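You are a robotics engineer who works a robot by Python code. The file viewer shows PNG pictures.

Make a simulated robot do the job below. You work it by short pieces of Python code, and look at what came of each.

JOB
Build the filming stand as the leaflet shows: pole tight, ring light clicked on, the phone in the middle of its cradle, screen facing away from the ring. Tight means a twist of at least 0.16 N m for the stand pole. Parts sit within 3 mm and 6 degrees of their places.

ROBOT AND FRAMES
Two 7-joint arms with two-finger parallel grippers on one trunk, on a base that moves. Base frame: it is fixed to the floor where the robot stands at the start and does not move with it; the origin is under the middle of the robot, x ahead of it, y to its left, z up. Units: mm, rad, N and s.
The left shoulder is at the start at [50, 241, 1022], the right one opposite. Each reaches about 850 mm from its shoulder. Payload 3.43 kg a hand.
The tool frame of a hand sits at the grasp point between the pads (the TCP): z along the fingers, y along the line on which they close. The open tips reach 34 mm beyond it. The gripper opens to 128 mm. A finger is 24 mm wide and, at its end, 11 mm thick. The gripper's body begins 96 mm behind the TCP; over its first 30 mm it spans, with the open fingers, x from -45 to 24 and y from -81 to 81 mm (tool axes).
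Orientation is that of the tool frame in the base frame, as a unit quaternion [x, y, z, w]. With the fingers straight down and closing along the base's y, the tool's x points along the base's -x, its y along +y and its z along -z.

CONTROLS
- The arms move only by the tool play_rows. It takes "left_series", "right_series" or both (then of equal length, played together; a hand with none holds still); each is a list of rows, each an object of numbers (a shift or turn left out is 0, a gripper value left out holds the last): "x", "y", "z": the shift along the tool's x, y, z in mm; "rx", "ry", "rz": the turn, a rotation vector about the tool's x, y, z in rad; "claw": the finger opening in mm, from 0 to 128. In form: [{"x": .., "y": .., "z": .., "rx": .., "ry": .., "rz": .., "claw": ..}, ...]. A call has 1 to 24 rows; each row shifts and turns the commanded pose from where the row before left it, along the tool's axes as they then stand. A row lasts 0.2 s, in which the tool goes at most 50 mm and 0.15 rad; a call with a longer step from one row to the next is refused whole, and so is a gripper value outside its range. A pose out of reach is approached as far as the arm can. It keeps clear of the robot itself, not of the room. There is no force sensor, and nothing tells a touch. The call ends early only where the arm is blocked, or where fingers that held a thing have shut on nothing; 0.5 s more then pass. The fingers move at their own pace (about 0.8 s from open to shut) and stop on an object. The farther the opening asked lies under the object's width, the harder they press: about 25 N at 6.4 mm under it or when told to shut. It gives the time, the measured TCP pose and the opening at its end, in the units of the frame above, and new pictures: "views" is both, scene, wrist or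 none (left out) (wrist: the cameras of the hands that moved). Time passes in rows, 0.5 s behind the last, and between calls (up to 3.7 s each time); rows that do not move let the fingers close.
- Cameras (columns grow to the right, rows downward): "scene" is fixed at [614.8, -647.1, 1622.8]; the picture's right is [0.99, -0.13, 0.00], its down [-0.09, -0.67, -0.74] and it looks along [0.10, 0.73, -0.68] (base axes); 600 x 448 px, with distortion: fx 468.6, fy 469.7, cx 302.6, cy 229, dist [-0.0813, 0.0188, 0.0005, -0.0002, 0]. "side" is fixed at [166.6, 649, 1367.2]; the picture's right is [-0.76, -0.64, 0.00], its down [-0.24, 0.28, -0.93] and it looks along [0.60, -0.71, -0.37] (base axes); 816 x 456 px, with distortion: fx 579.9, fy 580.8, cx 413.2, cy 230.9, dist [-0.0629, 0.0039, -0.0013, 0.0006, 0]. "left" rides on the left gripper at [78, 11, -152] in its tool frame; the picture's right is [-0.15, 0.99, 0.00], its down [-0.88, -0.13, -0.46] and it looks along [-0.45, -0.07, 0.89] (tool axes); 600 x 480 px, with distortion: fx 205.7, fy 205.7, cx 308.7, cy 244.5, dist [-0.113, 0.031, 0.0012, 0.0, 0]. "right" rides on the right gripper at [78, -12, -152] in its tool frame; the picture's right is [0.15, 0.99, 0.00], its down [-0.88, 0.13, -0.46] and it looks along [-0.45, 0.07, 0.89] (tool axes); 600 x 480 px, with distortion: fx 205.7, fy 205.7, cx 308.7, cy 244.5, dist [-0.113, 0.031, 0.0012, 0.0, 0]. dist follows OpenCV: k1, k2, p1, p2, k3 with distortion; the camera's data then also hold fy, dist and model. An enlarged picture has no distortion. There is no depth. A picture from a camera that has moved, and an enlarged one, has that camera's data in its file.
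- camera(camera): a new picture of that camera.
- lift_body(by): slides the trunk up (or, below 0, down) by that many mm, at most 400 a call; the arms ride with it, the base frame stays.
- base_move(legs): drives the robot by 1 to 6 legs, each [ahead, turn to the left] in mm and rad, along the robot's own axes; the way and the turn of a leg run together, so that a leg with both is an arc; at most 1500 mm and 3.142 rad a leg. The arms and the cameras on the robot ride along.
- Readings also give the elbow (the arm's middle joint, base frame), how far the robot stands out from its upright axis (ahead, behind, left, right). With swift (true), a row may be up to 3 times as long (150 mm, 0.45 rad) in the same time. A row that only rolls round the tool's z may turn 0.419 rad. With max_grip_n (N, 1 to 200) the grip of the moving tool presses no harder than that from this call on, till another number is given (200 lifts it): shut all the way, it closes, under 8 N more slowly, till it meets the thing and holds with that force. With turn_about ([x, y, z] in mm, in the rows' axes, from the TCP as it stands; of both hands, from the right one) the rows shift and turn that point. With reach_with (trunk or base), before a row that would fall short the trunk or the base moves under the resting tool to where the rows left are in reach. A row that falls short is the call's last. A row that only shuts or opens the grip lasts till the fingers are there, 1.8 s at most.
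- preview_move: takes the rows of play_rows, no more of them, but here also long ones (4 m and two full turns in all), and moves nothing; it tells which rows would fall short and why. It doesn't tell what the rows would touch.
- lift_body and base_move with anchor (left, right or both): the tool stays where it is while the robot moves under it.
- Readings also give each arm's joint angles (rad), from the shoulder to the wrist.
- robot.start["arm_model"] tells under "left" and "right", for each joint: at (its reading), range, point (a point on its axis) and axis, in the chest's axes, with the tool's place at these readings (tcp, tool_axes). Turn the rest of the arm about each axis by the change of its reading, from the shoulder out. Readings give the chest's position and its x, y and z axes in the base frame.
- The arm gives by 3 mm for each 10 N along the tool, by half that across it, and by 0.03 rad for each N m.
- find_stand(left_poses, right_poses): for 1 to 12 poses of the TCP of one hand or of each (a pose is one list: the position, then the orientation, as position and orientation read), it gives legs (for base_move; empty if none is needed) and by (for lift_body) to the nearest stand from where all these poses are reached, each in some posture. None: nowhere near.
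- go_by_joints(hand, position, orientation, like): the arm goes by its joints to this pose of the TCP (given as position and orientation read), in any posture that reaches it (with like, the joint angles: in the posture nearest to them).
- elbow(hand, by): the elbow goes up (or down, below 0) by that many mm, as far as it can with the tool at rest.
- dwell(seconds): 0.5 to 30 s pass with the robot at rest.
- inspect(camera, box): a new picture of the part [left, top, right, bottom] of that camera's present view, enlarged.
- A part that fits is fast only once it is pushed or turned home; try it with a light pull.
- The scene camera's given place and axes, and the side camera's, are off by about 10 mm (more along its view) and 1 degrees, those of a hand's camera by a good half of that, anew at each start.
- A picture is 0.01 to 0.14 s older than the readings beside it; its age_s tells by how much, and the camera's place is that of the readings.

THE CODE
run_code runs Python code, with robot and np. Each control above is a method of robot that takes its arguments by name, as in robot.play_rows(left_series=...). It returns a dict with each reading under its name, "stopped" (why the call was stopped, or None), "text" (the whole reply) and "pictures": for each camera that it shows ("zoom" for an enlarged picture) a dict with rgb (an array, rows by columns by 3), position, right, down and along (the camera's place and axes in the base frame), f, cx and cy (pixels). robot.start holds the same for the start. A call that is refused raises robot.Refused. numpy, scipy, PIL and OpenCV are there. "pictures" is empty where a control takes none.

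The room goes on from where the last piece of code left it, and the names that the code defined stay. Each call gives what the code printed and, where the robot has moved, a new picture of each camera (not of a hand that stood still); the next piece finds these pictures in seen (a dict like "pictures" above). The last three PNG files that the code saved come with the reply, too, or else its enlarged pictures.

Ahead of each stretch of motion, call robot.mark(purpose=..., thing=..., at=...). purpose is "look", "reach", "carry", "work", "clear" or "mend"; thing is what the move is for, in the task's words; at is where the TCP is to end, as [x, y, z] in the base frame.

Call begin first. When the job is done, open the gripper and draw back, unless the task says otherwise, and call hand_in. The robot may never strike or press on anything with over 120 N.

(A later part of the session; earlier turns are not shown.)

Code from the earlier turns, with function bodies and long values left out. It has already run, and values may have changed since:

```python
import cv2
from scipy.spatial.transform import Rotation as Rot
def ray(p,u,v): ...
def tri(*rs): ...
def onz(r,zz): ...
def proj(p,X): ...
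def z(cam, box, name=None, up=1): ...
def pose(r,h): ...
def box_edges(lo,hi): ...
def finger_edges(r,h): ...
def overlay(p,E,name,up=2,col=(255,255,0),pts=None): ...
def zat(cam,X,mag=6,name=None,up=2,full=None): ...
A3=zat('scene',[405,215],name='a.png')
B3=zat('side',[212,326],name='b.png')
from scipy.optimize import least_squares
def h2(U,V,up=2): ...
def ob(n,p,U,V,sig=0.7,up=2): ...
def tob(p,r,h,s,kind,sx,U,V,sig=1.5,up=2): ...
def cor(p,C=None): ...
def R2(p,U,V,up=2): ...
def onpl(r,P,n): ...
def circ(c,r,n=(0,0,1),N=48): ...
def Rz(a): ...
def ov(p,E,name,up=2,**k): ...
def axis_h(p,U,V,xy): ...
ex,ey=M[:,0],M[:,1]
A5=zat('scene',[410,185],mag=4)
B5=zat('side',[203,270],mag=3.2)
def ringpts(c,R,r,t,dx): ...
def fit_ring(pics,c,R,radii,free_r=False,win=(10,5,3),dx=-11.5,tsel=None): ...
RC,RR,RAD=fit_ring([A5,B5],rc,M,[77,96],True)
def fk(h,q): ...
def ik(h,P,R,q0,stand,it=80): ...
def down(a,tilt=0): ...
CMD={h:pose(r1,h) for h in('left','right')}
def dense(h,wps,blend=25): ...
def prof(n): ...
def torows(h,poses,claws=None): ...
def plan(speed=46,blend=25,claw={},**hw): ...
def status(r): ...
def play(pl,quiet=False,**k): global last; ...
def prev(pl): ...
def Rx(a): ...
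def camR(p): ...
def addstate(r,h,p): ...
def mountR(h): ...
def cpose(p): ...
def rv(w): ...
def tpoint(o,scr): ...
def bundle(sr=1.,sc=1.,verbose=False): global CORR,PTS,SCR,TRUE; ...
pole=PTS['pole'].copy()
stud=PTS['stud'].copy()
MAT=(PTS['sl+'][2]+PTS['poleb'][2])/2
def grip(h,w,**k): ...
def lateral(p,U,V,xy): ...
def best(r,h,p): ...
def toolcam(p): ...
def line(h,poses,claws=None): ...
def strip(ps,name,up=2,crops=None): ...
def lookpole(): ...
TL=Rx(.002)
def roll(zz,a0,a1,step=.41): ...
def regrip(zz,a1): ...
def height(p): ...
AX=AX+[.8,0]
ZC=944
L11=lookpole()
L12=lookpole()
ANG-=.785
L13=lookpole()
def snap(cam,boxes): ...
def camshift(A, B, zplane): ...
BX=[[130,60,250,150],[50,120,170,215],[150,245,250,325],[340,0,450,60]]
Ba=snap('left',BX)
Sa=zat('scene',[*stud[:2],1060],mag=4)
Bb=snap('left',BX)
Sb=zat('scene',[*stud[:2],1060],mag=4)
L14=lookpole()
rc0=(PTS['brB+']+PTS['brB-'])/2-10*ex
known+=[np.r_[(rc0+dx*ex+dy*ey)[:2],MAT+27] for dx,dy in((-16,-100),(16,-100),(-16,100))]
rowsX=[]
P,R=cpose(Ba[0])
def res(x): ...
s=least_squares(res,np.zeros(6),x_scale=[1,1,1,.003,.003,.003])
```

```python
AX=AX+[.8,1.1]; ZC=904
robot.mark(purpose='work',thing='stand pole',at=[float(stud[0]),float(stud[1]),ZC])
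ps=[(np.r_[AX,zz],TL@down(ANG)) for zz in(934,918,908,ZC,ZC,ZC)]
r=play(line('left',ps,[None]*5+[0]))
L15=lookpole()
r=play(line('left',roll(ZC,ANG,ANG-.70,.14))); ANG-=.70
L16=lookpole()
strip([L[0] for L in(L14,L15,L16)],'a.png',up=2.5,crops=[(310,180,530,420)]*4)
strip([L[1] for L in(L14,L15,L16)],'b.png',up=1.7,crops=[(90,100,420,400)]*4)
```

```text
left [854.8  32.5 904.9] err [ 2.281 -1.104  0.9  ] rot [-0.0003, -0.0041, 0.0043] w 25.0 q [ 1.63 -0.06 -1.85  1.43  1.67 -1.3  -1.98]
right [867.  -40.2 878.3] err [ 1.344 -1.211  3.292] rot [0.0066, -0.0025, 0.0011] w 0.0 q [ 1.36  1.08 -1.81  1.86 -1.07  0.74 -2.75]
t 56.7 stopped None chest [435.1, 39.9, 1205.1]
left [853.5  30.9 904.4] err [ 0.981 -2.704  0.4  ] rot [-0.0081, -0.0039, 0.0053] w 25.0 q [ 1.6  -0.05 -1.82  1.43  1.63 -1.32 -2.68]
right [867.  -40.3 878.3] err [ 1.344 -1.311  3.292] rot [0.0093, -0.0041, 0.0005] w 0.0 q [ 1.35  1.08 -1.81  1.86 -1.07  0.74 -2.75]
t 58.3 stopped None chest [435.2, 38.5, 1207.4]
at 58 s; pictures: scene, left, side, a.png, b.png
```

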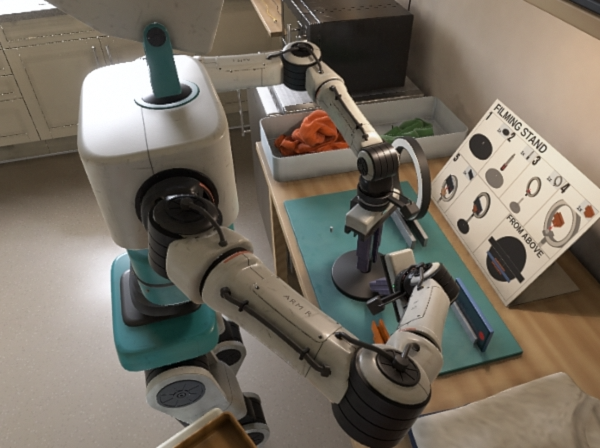

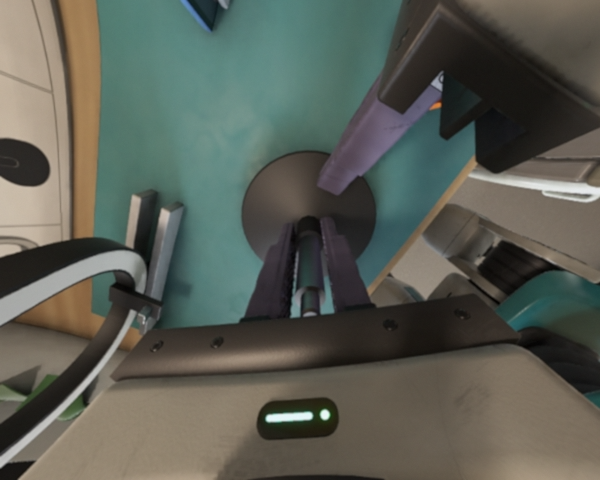

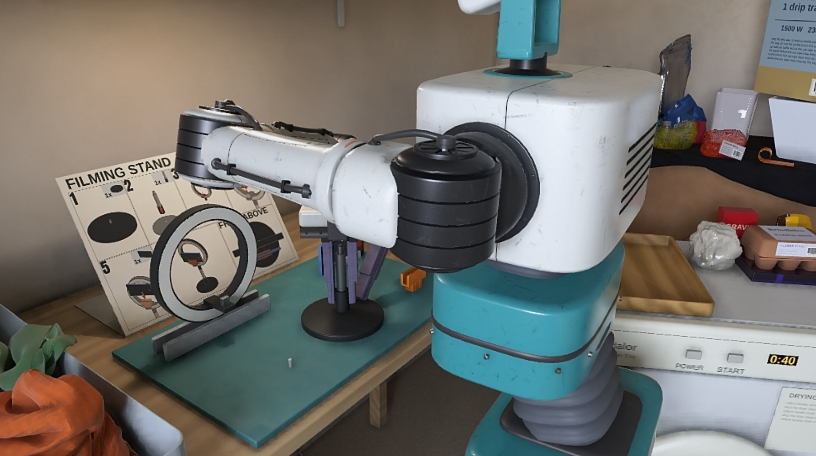

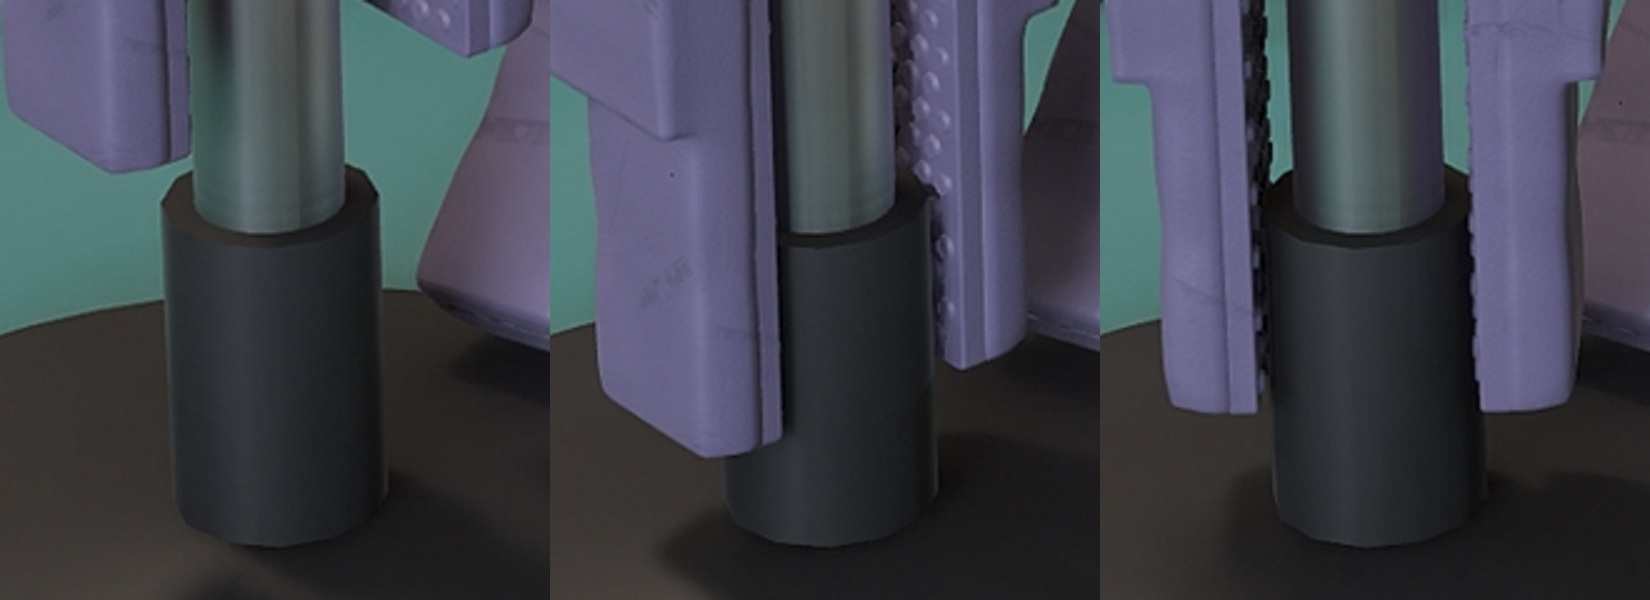

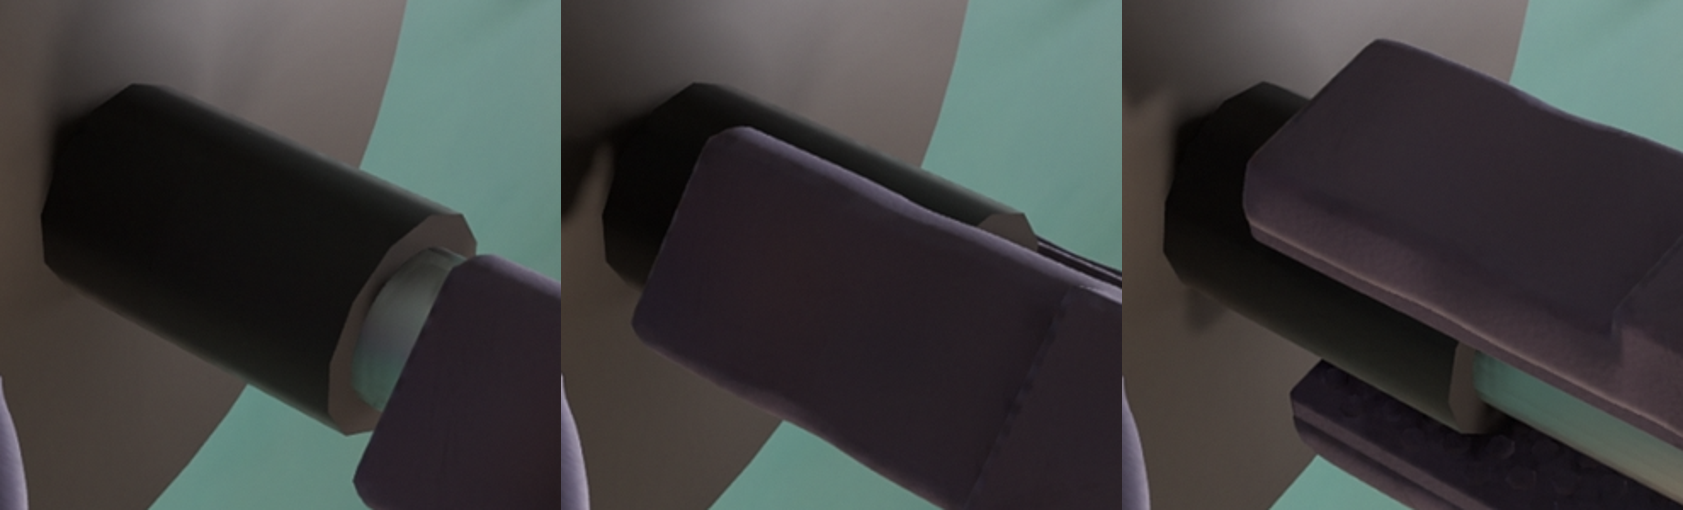

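```python
print([height(L[0]) for L in(L12,L13,L14,L15,L16)])
RC,RR,RAD=fit_ring([A5,B5],RC+[3,3.5,-2],RR,RAD,True,dx=-10.3)
print('peg in ring',RR.T@(PTS['peg']-RC),[RR.T@(PTS[k]-RC) for k in('brB+','brB-','brF+','brF-')],'socket',MAT-RC[2])
yaw=np.arctan2(RR[1,0],RR[0,0]); M=Rz(yaw); ex,ey=M[:,0],M[:,1]
aR=yaw-np.pi/2
pl=plan(blend=30,left=[(np.r_[AX,1035],down(ANG+.45)),([905,100,1105],down(ANG+1.5)),([*RC[:2],1112],down(aR)),([*RC[:2],1100],down(aR))])
prev(pl)
for P,R in pl['left'][0]: print(P.round(),end=' ')
```

```text
[853.95, 853.94, 853.93, 853.93, 853.9]
ring [990.966 208.393 960.536] normal [ 0.995  0.103 -0.001] yaw 5.9012911274422075 [78.662 97.216] n 687 med 0.18231525328351458
peg in ring [-35.613  -0.229 -52.522] [array([ 10.148,  11.305, -66.75 ]), array([  9.808, -12.134, -66.425]), array([-47.049,  11.282, -66.695]), array([-47.366, -12.165, -66.398])] socket -128.35682843189272
20 rows every row is in reach
[853.  34. 924.] [853.  34. 964.] [ 853.   34. 1004.] [ 855.   36. 1035.] [ 861.   44. 1046.] [ 868.   53. 1055.] [ 875.   62. 1065.] [ 882.   70. 1074.] [ 888.   79. 1083.] [ 895.   88. 1092.] [ 902.   97. 1101.] [ 912.  109. 1106.] [ 924.  123. 1107.] [ 935.  138. 1107.] [ 947.  153. 1108.] [ 959.  168. 1109.] [ 971.  183. 1110.] [ 982.  197. 1111.] [ 989.  205. 1106.] [ 991.  208. 1100.]
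at 58 s; pictures: scene, side
```

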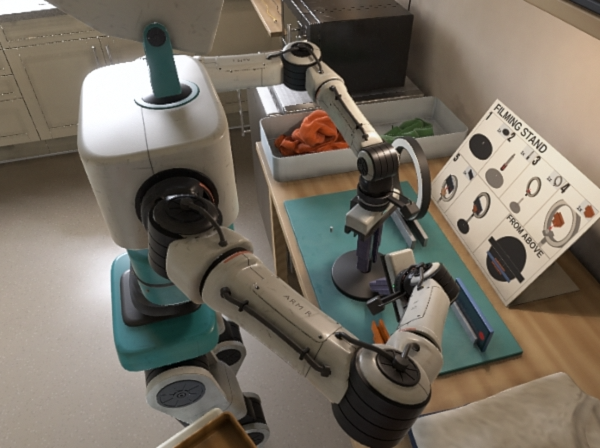

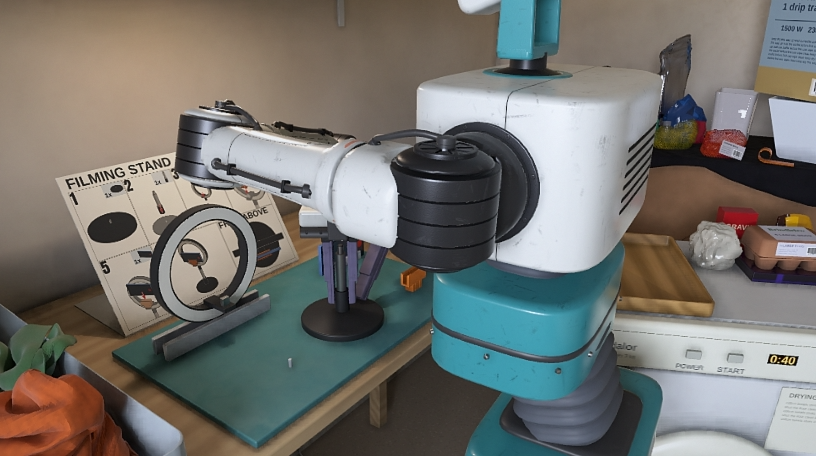

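```python
robot.mark(purpose='clear',thing='stand pole',at=[float(AX[0]),float(AX[1]),ZC])
r=grip('left',48,quiet=True)
robot.mark(purpose='reach',thing='ring light',at=[float(RC[0]),float(RC[1]),1061])
pl=plan(blend=30,left=[(np.r_[AX,1035],down(ANG+.45)),([905,100,1108],down(ANG+1.5)),([*RC[:2],1122],down(aR)),([*RC[:2],1061],down(aR))])
r8=play(pl)
N1=zat('scene',[*RC[:2],1050],mag=6);N2=zat('side',[*RC[:2],1050],mag=6);N3=zat('left',[308,240],mag=5)
E=[]
for dx in(-10,10):
    for rr in (76,100):E+=circ(RC+dx*RR[:,0],rr,RR[:,0])
ov(N1,[],'a.png',1.5);ov(N2,[],'b.png',1.5)
Et=[(down(aR).T@(a-[*RC[:2],1061]),down(aR).T@(b-[*RC[:2],1061])) for a,b in E]
ov(toolcam(N3),Et,'c.png')
```

```text
left [ 990.7  207.7 1061.6] err [-0.266 -0.693  0.6  ] rot [-0.0028, -0.0001, -0.0026] w 47.8 q [ 1.89  0.13 -1.89  0.94  1.99 -1.54 -0.89]
right [867.1 -40.2 878.3] err [ 1.444 -1.211  3.292] rot [0.0075, -0.0043, 0.0006] w 0.0 q [ 1.35  1.08 -1.81  1.86 -1.07  0.74 -2.75]
t 63.7 stopped None chest [434.5, 38.8, 1206.7]
at 64 s; pictures: scene, left, side, a.png, b.png, c.png
```

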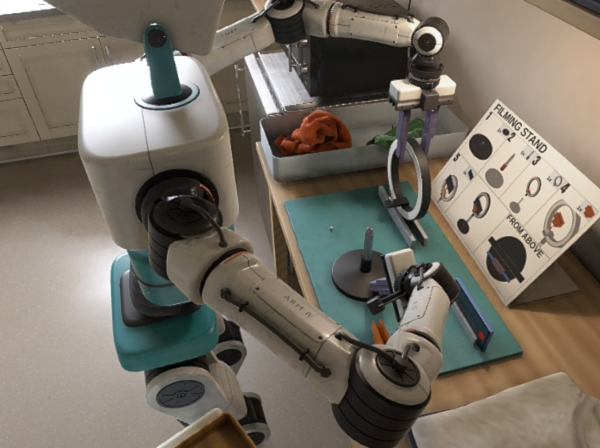

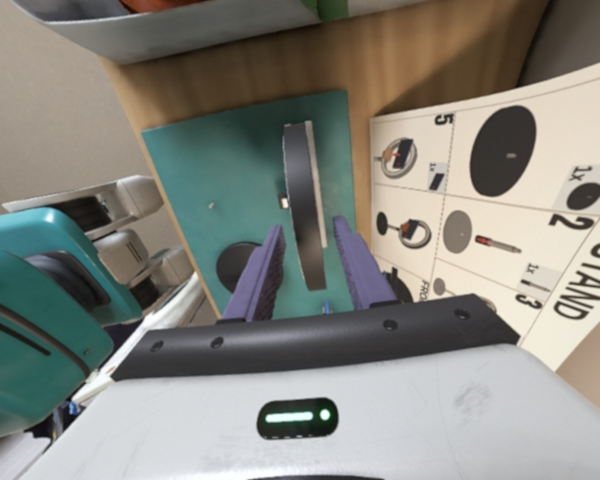

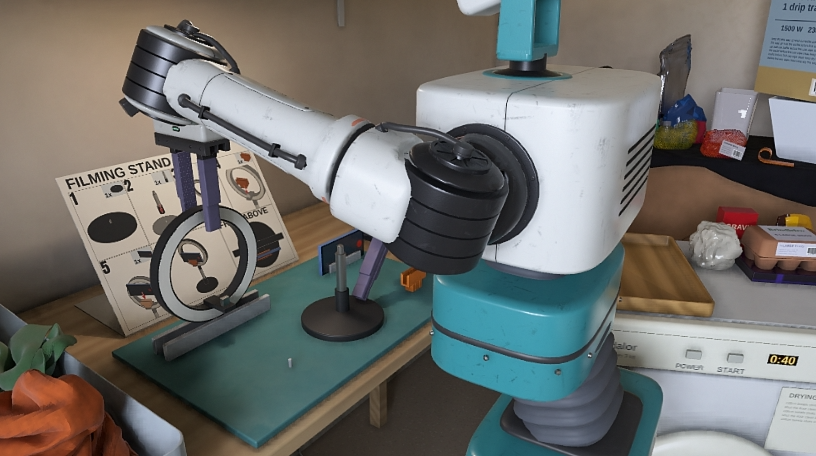

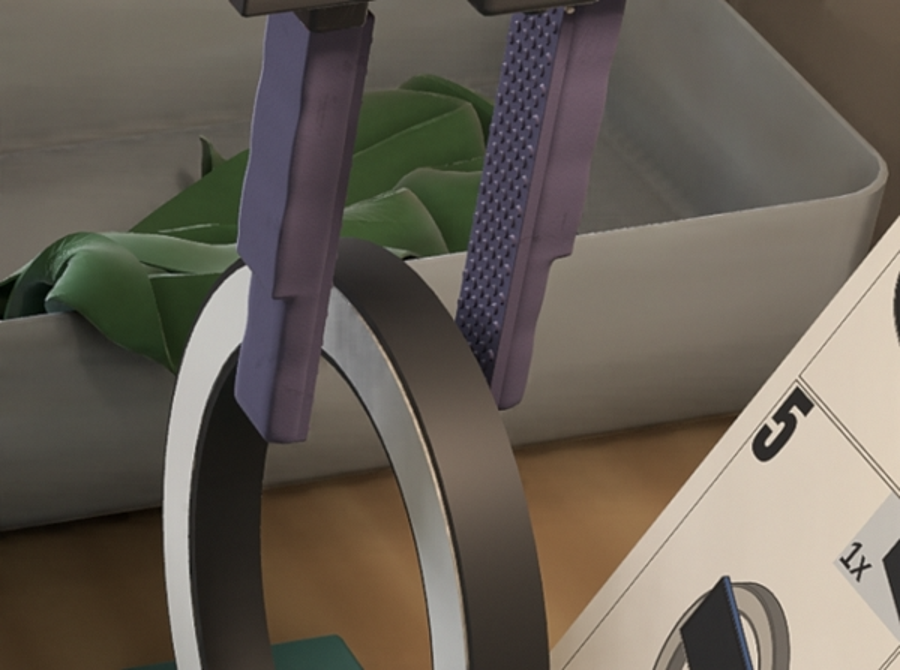

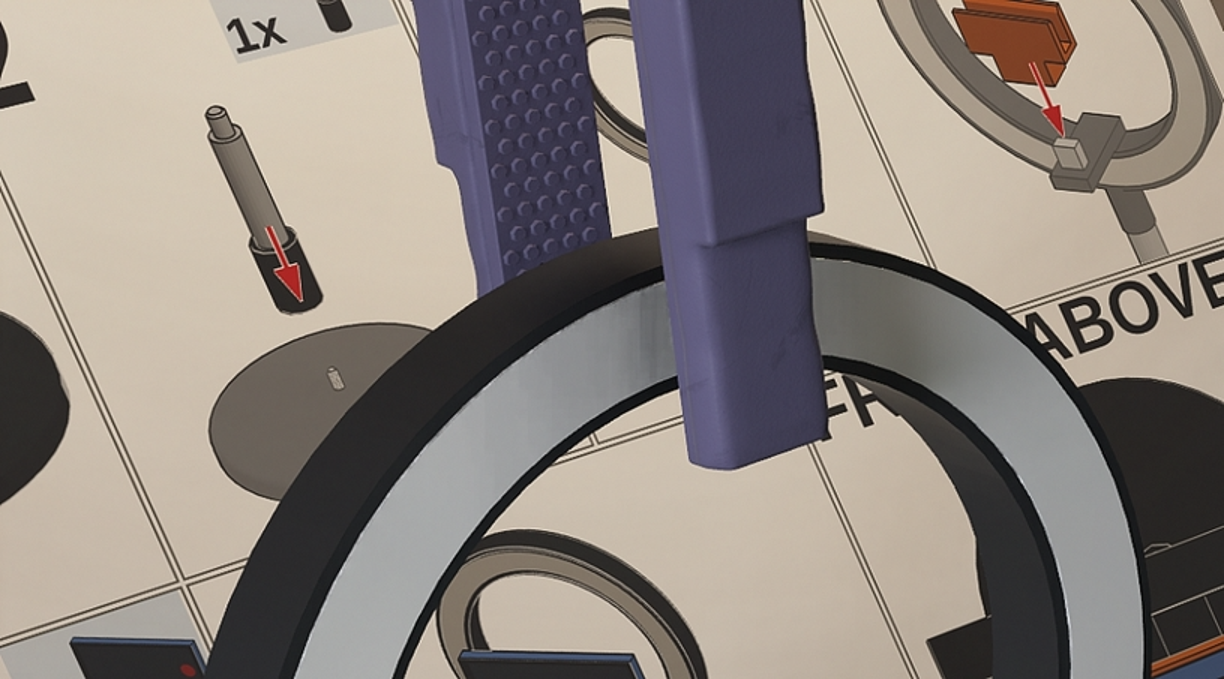

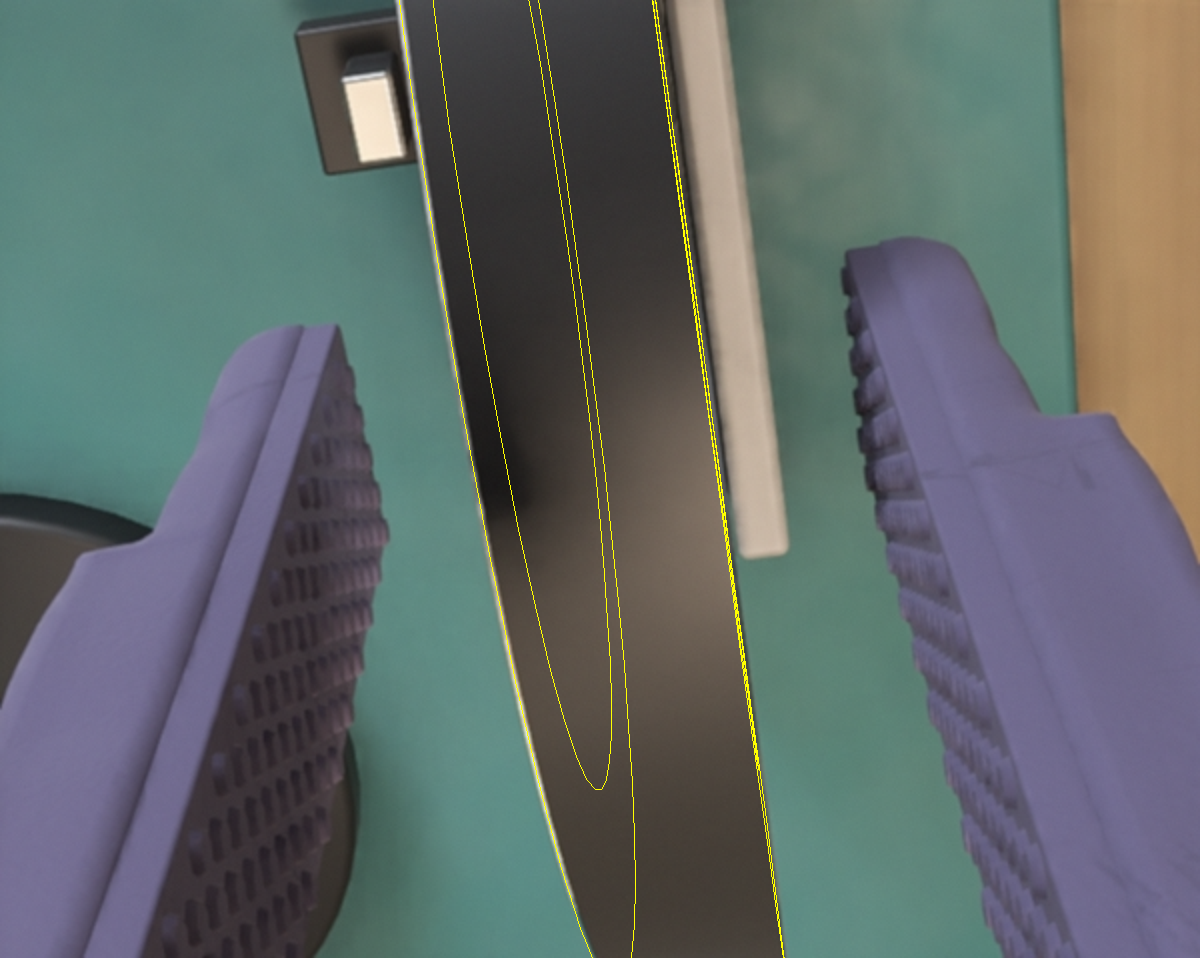

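```python
PT=np.r_[stud[:2],978.8]
O1=zat('scene',PT,mag=6);O2=zat('side',PT,mag=6);O3=zat('right',PT,mag=4)
robot.mark(purpose='reach',thing='ring light',at=[float(RC[0]),float(RC[1]),1061])
r=grip('left',0)
robot.mark(purpose='carry',thing='ring light',at=[852.8,33.3,1215])
pl=plan(speed=36,blend=20,left=[([*RC[:2],1150],down(aR)),([925,125,1232],down(aR)),([852.8,33.3,1238],down(aR)),([852.8,33.3,1215],down(aR))])
r9=play(pl)
def lookring():
    return zat('scene',PT,mag=6,name='a.png'),zat('side',PT,mag=6,name='b.png'),zat('right',PT,mag=4,name='c.png')
Q1=lookring()
```

```text
left [ 991.   207.7 1061.2] err [ 0.034 -0.693  0.2  ] rot [-0.0013, -0.0015, -0.0011] w 19.7 q [ 1.89  0.13 -1.89  0.94  1.99 -1.54 -0.89]
right [867.1 -40.2 878.3] err [ 1.444 -1.211  3.292] rot [0.0073, -0.0024, 0.0013] w 0.0 q [ 1.35  1.08 -1.81  1.86 -1.07  0.74 -2.75]
t 64.6 stopped None chest [434.7, 38.8, 1206.6]
t: 66.2
left_position: [980.3, 194.2, 1161.3]
left_orientation: [0.67, 0.742, -0.001, 0.001]
left_width: 0.1
left_joint angles: [2.032, 0.054, -1.829, 0.794, 2.059, -1.733, -0.927]
left_elbow: [719.4, 334.1, 1341.0]
right_position: [868.4, -38.9, 878.3]
right_orientation: [-0.085, 0.928, 0.361, -0.031]
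right_width: 0.0
right_joint angles: [1.354, 1.08, -1.803, 1.857, -1.068, 0.747, -2.751]
right_elbow: [732.4, -420.7, 1167.7]
left joints allow a turn about the tool's z of: [2.094, -4.014]
trunk travel left (down, up): [-377.0, 24.0]
robot x, y, heading: [434.2, 36.2, 0.177]
stands out: [630.0, 280.0, 310.0, 572.0]
chest position: [436.5, 39.3, 1205.2]
chest axes: [[0.9841, 0.1777, -0.0001], [-0.1777, 0.9841, 0.0001], [0.0001, -0.0001, 1.0]]
stopped in row 4 (left hand): the held thing left the tool; the commanded pose is now the measured one
left [ 980.3  194.2 1161.3] err [127.5 160.9 -53.7] rot [-0.0028, -0.0001, -0.0011] w 0.1 q [ 2.03  0.05 -1.83  0.79  2.06 -1.73 -0.93]
right [868.4 -38.9 878.3] err [2.744 0.089 3.292] rot [0.0092, -0.0022, 0.0012] w 0.0 q [ 1.35  1.08 -1.8   1.86 -1.07  0.75 -2.75]
t 66.2 stopped stopped in row 4 (left hand): the held thing left the tool; the commanded pose is now the measured one chest [436.5, 39.3, 1205.2]
at 66 s; pictures: scene, left, side, a.png, b.png, c.png
```

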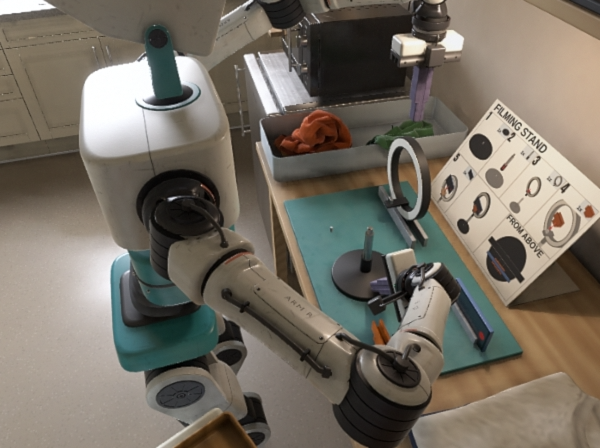

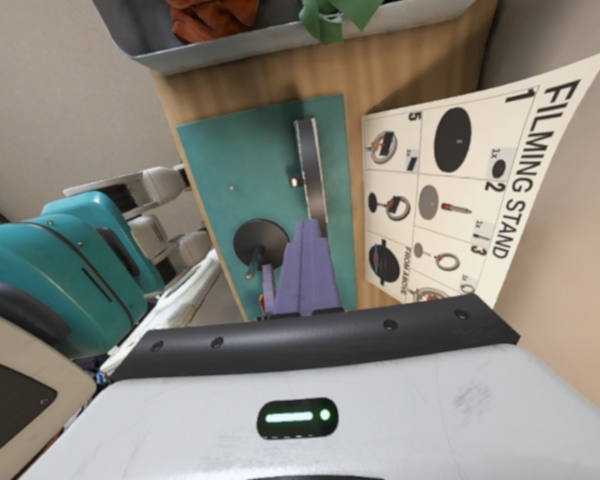

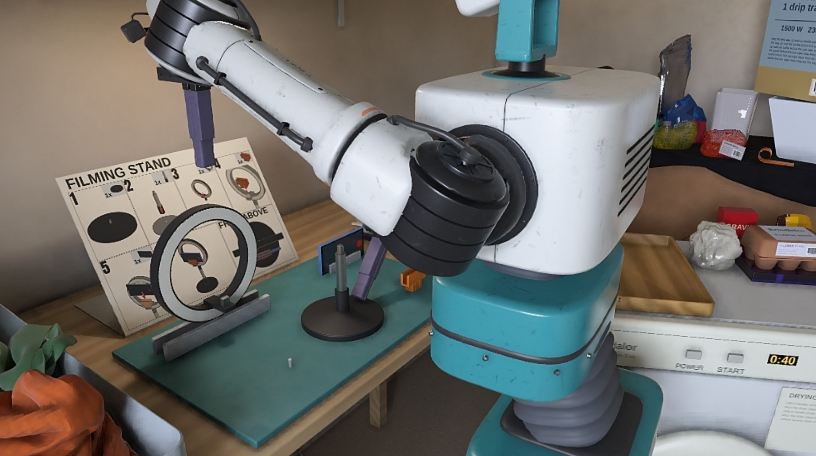

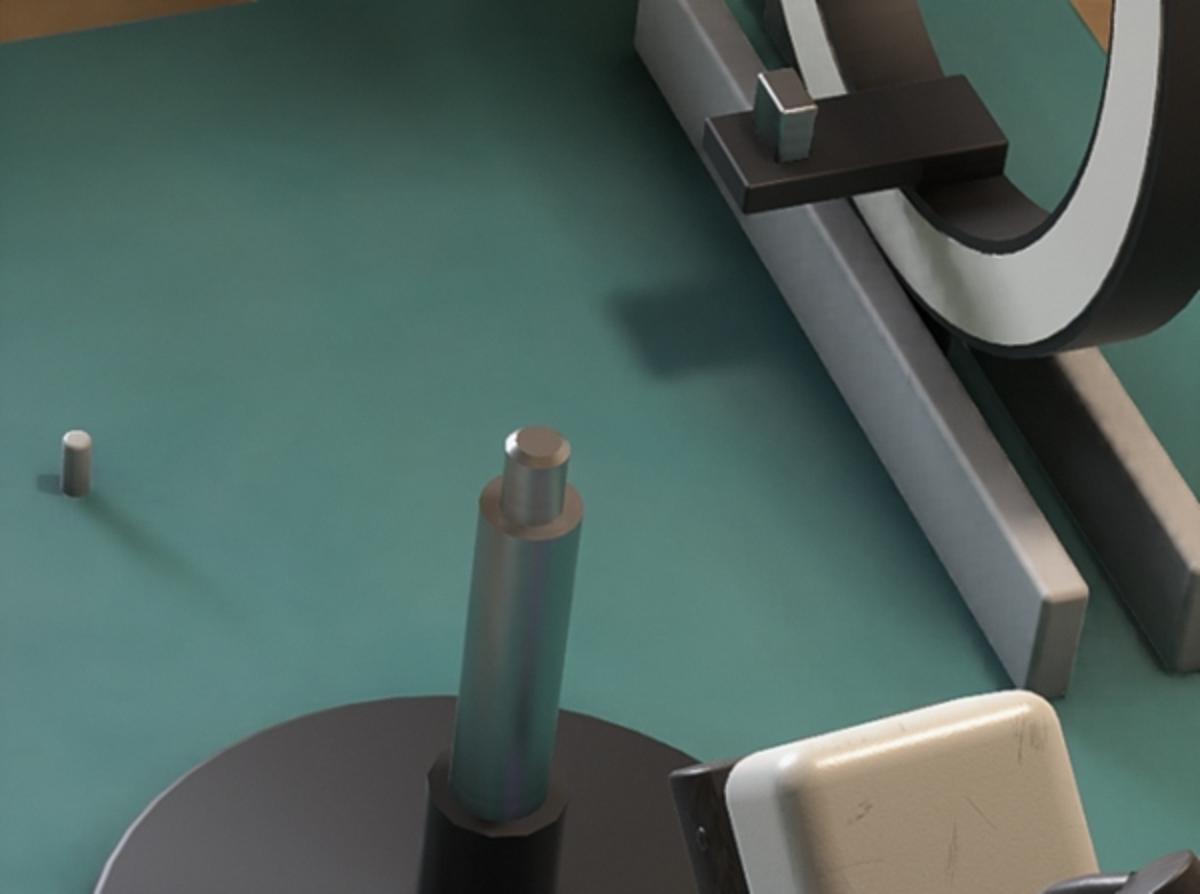

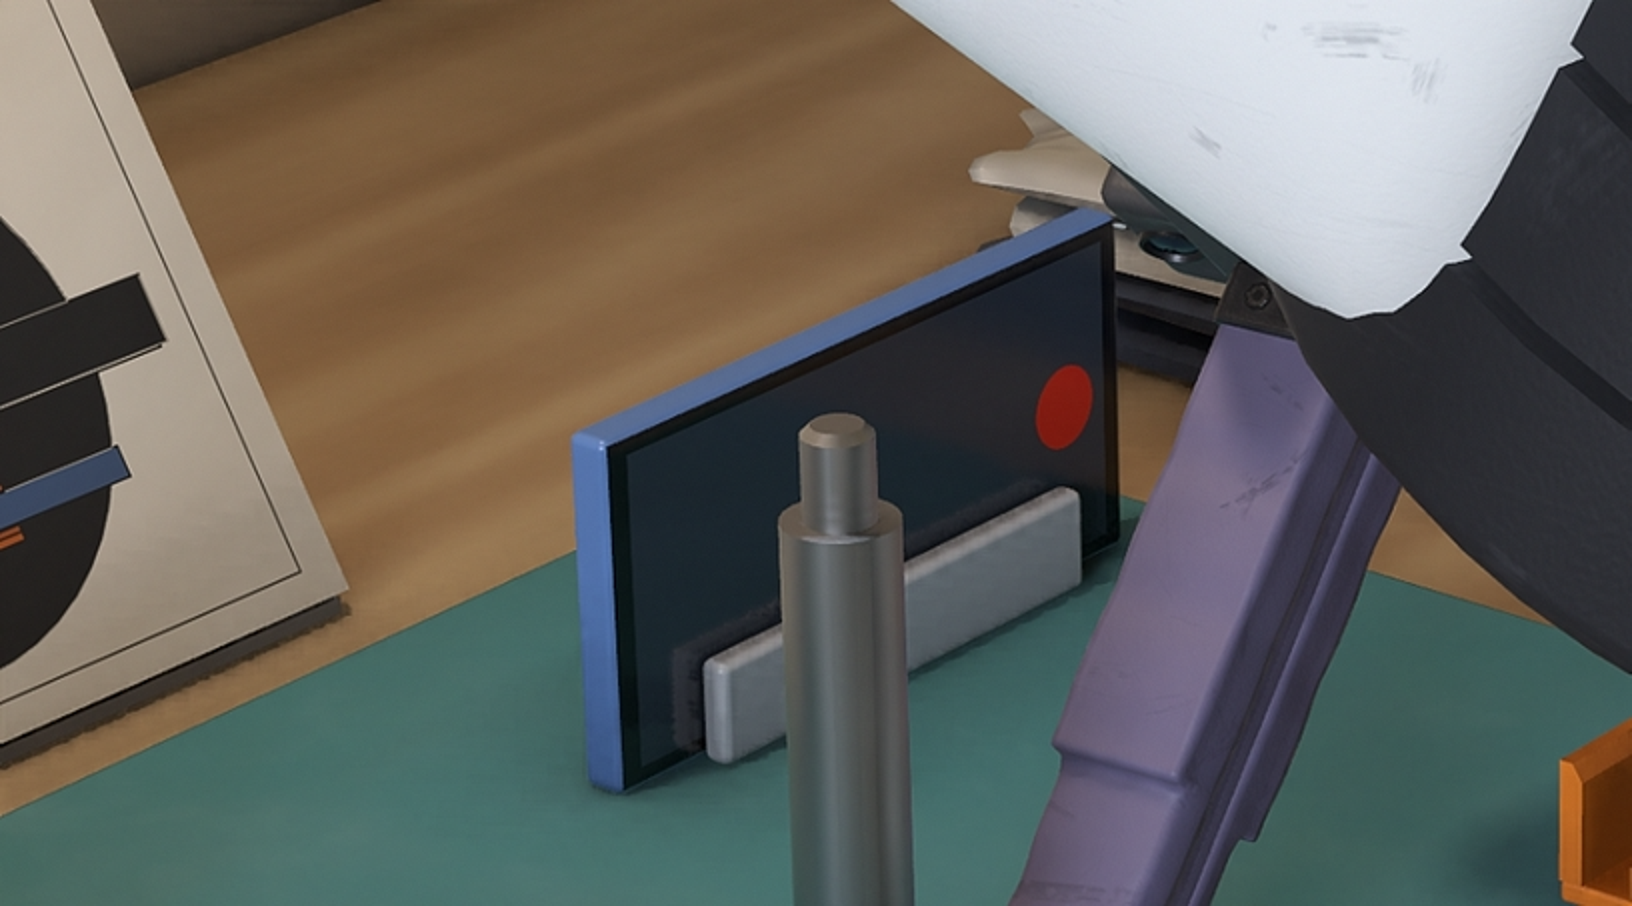

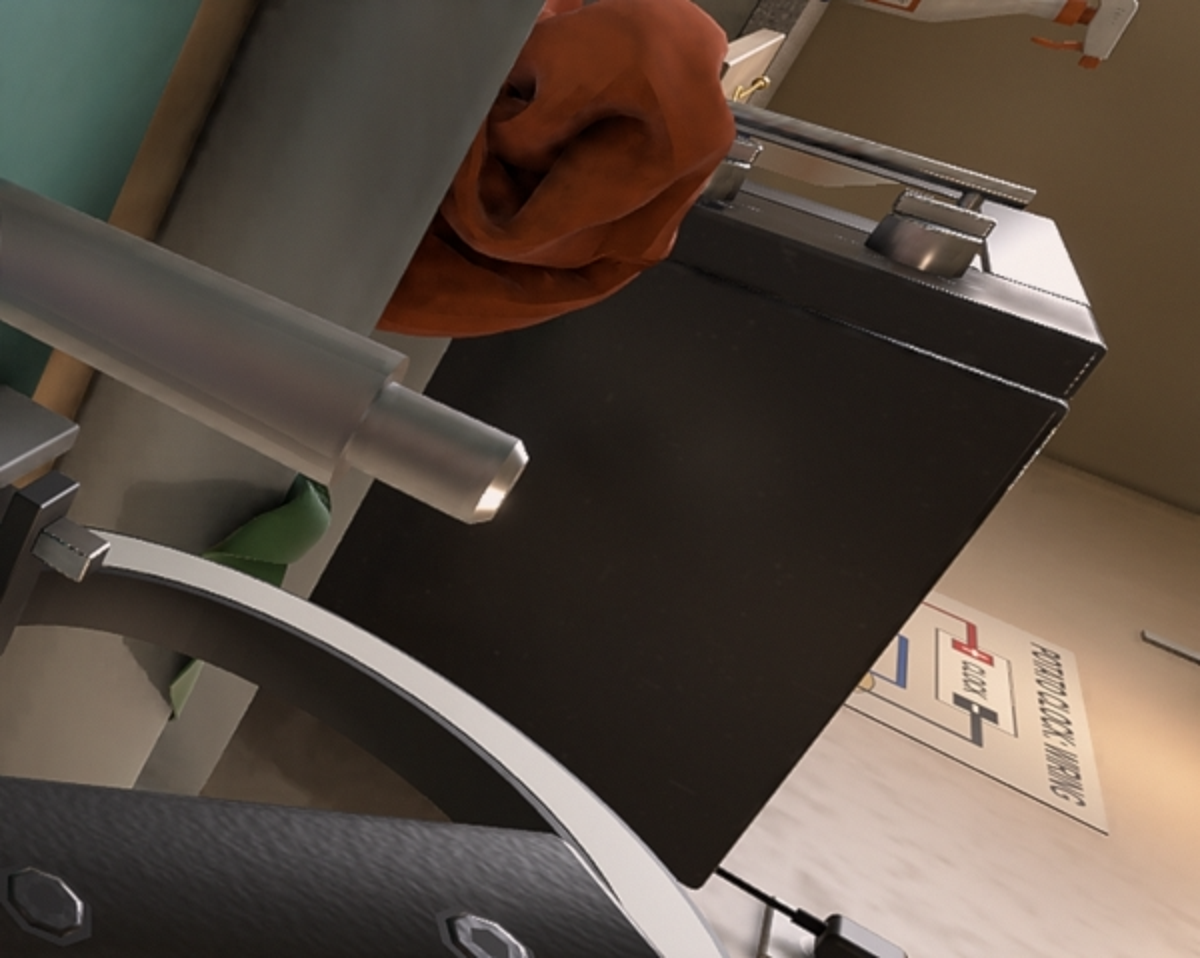

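```python
A6=zat('scene',[410,185],mag=4);B6=zat('side',[203,270],mag=3.2)
print(RC); RC2,RR2,_=fit_ring([A6,B6],RC,RR,RAD,False,dx=-10.3)
A7=zat('scene',[405,215]);B7=zat('side',[212,326])
def bright(p,g=.5):
    q=dict(p);q['rgb']=(255*(p['rgb']/255.)**g).astype(np.uint8);return q
strip([bright(A3),bright(A7)],'a.png',up=3,crops=[(160,100,440,330)]*2)
strip([bright(B3),bright(B7)],'b.png',up=2.5,crops=[(280,30,600,250)]*2)
for n,uv in (('front rail outer',(680,755)),('front rail inner',(726,749)),('back inner',(831,731)),('back outer',(873,724))):
    print(n,M.T@(onpl(R2(A3,*uv),RC-100*ey,ey)-RC))
N4=zat('left',[310,175],mag=3.6);strip([bright(N4,.7)],'c.png')
```

```text
[990.966 208.393 960.536]
ring [990.86  208.497 960.53 ] normal [ 0.995  0.105 -0.001] yaw 6.009060370380966 [78.662 97.216] n 687 med 0.18280925286316352
front rail outer [ -15.124 -100.    -109.222]
front rail inner [  -5.044 -100.    -110.019]
back inner [  17.896 -100.    -110.592]
back outer [  27.133 -100.    -110.88 ]
at 66 s; pictures: a.png, b.png, c.png
```

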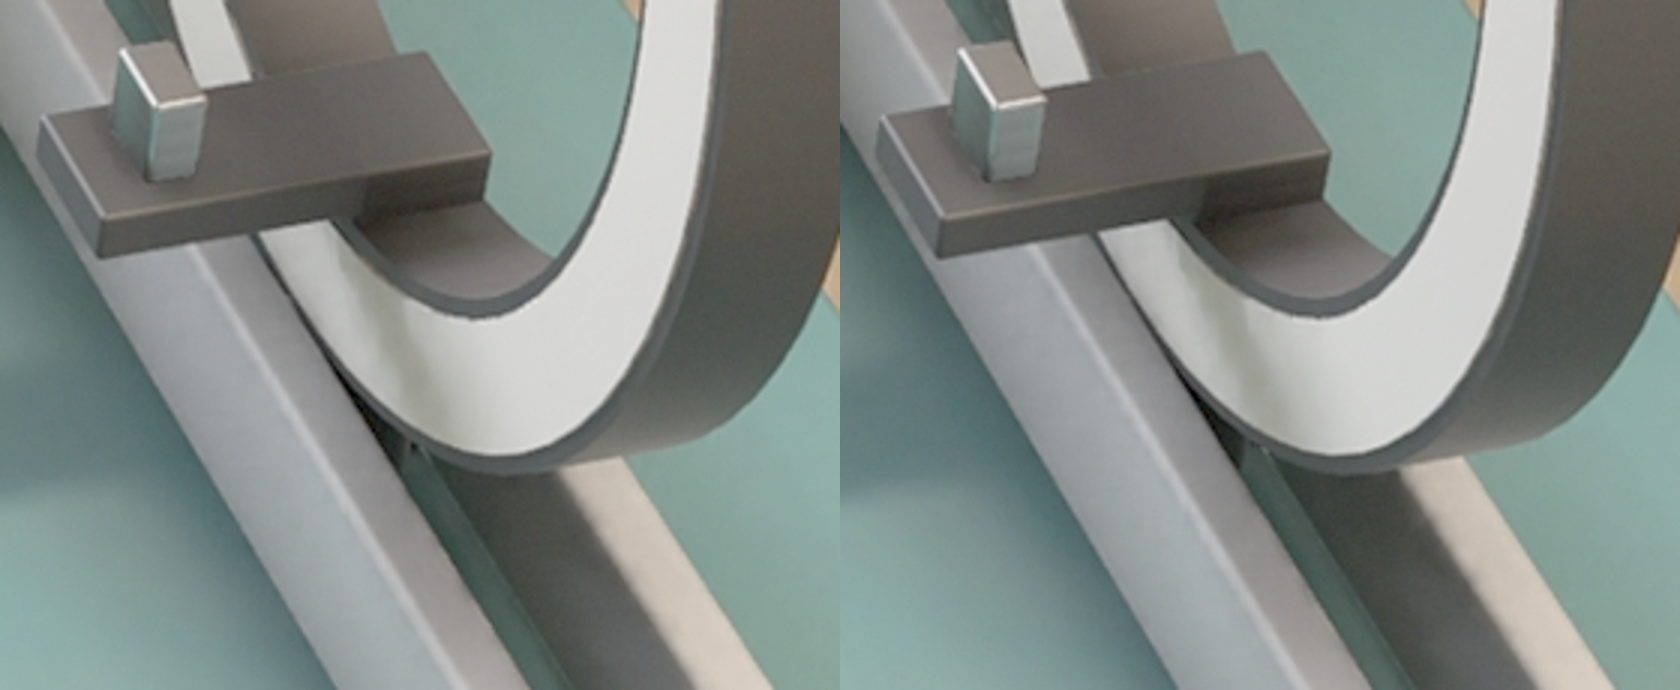

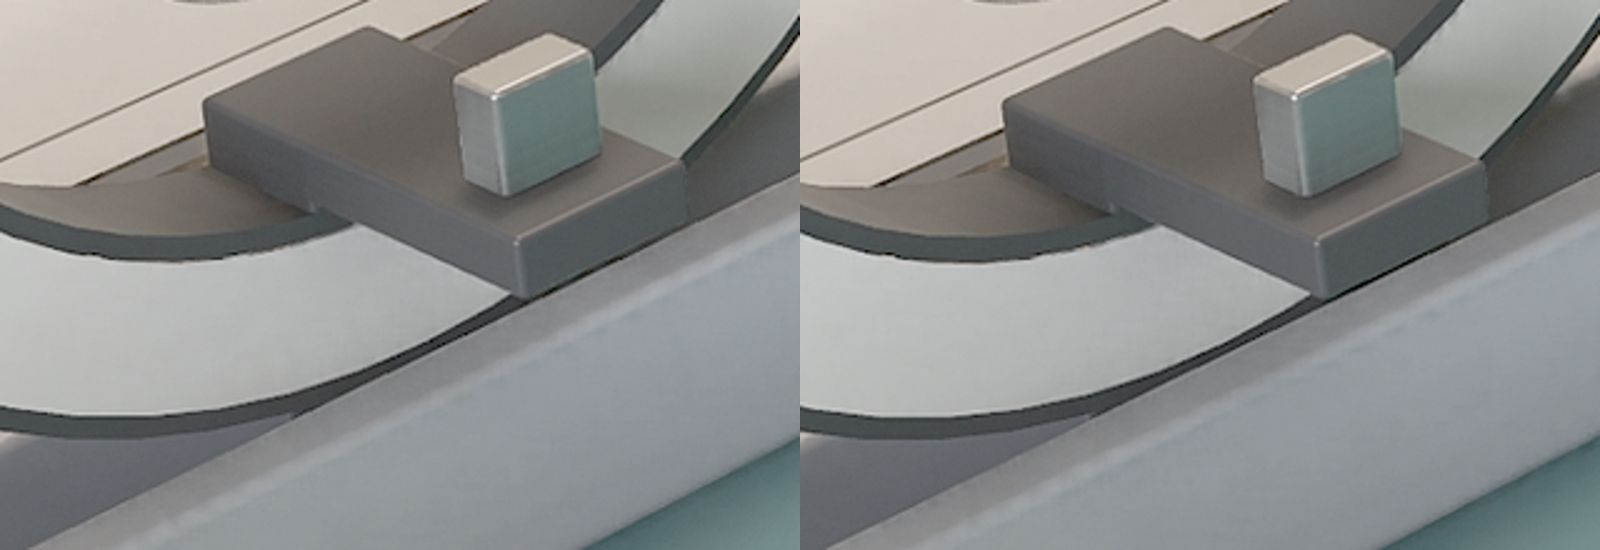

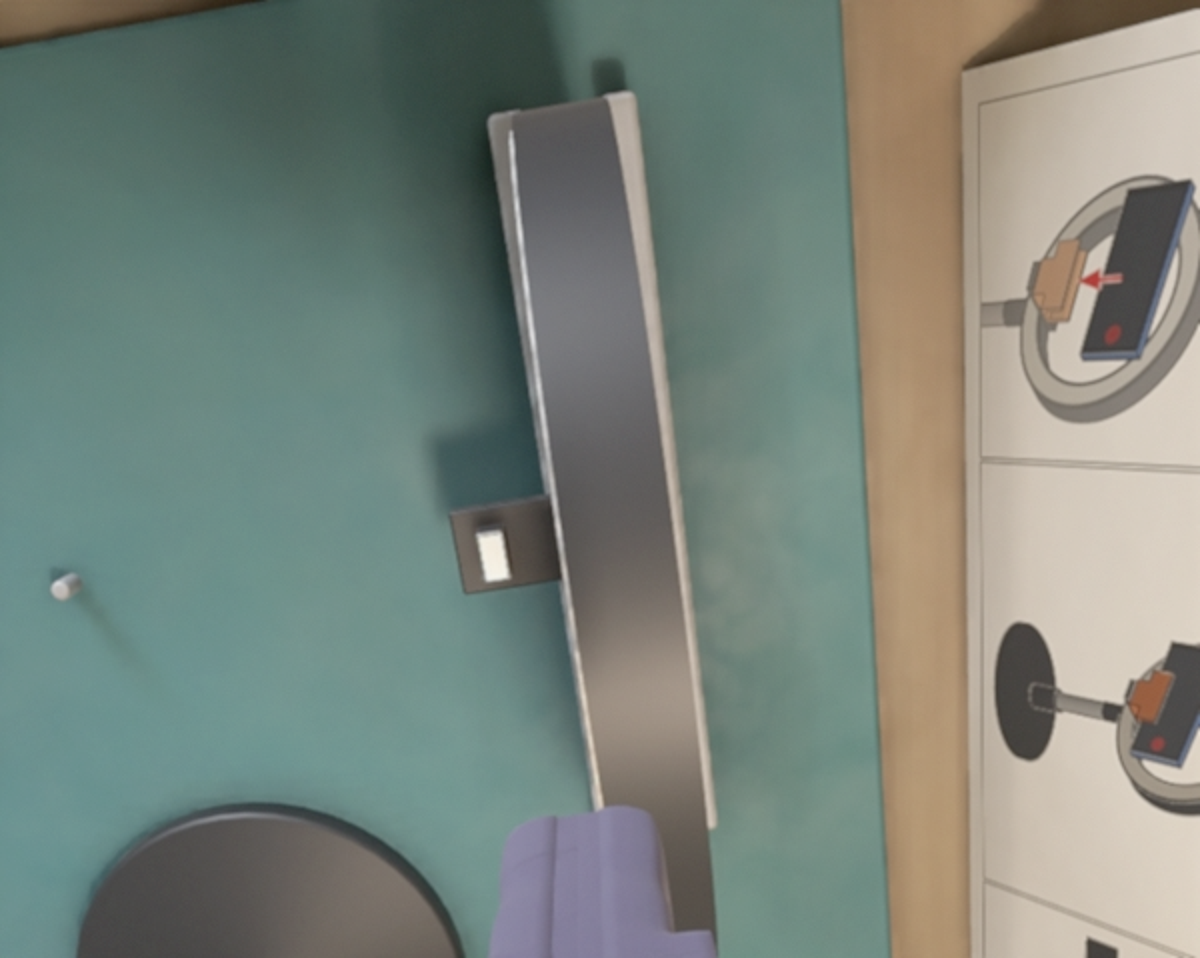

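```python
P,R=best(r9,'left',N4); print(P,pose(r9,'left')[0],Rot.from_matrix(R@down(aR).T).as_rotvec()); CMD['left']=(P,R)
robot.mark(purpose='mend',thing='ring light',at=[float(RC[0]),float(RC[1]),1052])
ps=[(P+[3,4,-8],down(aR)),(np.r_[RC[:2]-[3,4],1135],down(aR)),(np.r_[RC[:2],1113],down(aR)),(np.r_[RC[:2],1092],down(aR)),(np.r_[RC[:2],1072],down(aR)),(np.r_[RC[:2],1058],down(aR)),(np.r_[RC[:2],1052],down(aR))]
r=play(line('left',ps,[46]+[None]*6))
N3=zat('left',[308,240],mag=3.5)
Et=[(down(aR).T@(a-[*RC[:2],1052]),down(aR).T@(b-[*RC[:2],1052])) for a,b in E]
ov(toolcam(N3),Et,'c.png',pts=[down(aR).T@(PTS[k]-[*RC[:2],1052]) for k in('peg','brF+','brF-')])
```

```text
[ 980.708  194.521 1161.803] [ 980.3  194.2 1161.3] [-0.003 -0.    -0.002]
left [ 988.7  210.  1052.5] err [-2.266  1.607  0.5  ] rot [-0.0013, -0.0015, -0.0011] w 46.1 q [ 1.87  0.15 -1.88  0.98  1.97 -1.52 -0.87]
right [866.8 -39.3 879.7] err [ 1.144 -0.311  4.692] rot [0.0075, -0.0043, 0.0006] w 0.0 q [ 1.35  1.08 -1.8   1.86 -1.07  0.74 -2.75]
t 68.7 stopped None chest [436.3, 39.3, 1205.5]
at 69 s; pictures: scene, left, side, c.png
```

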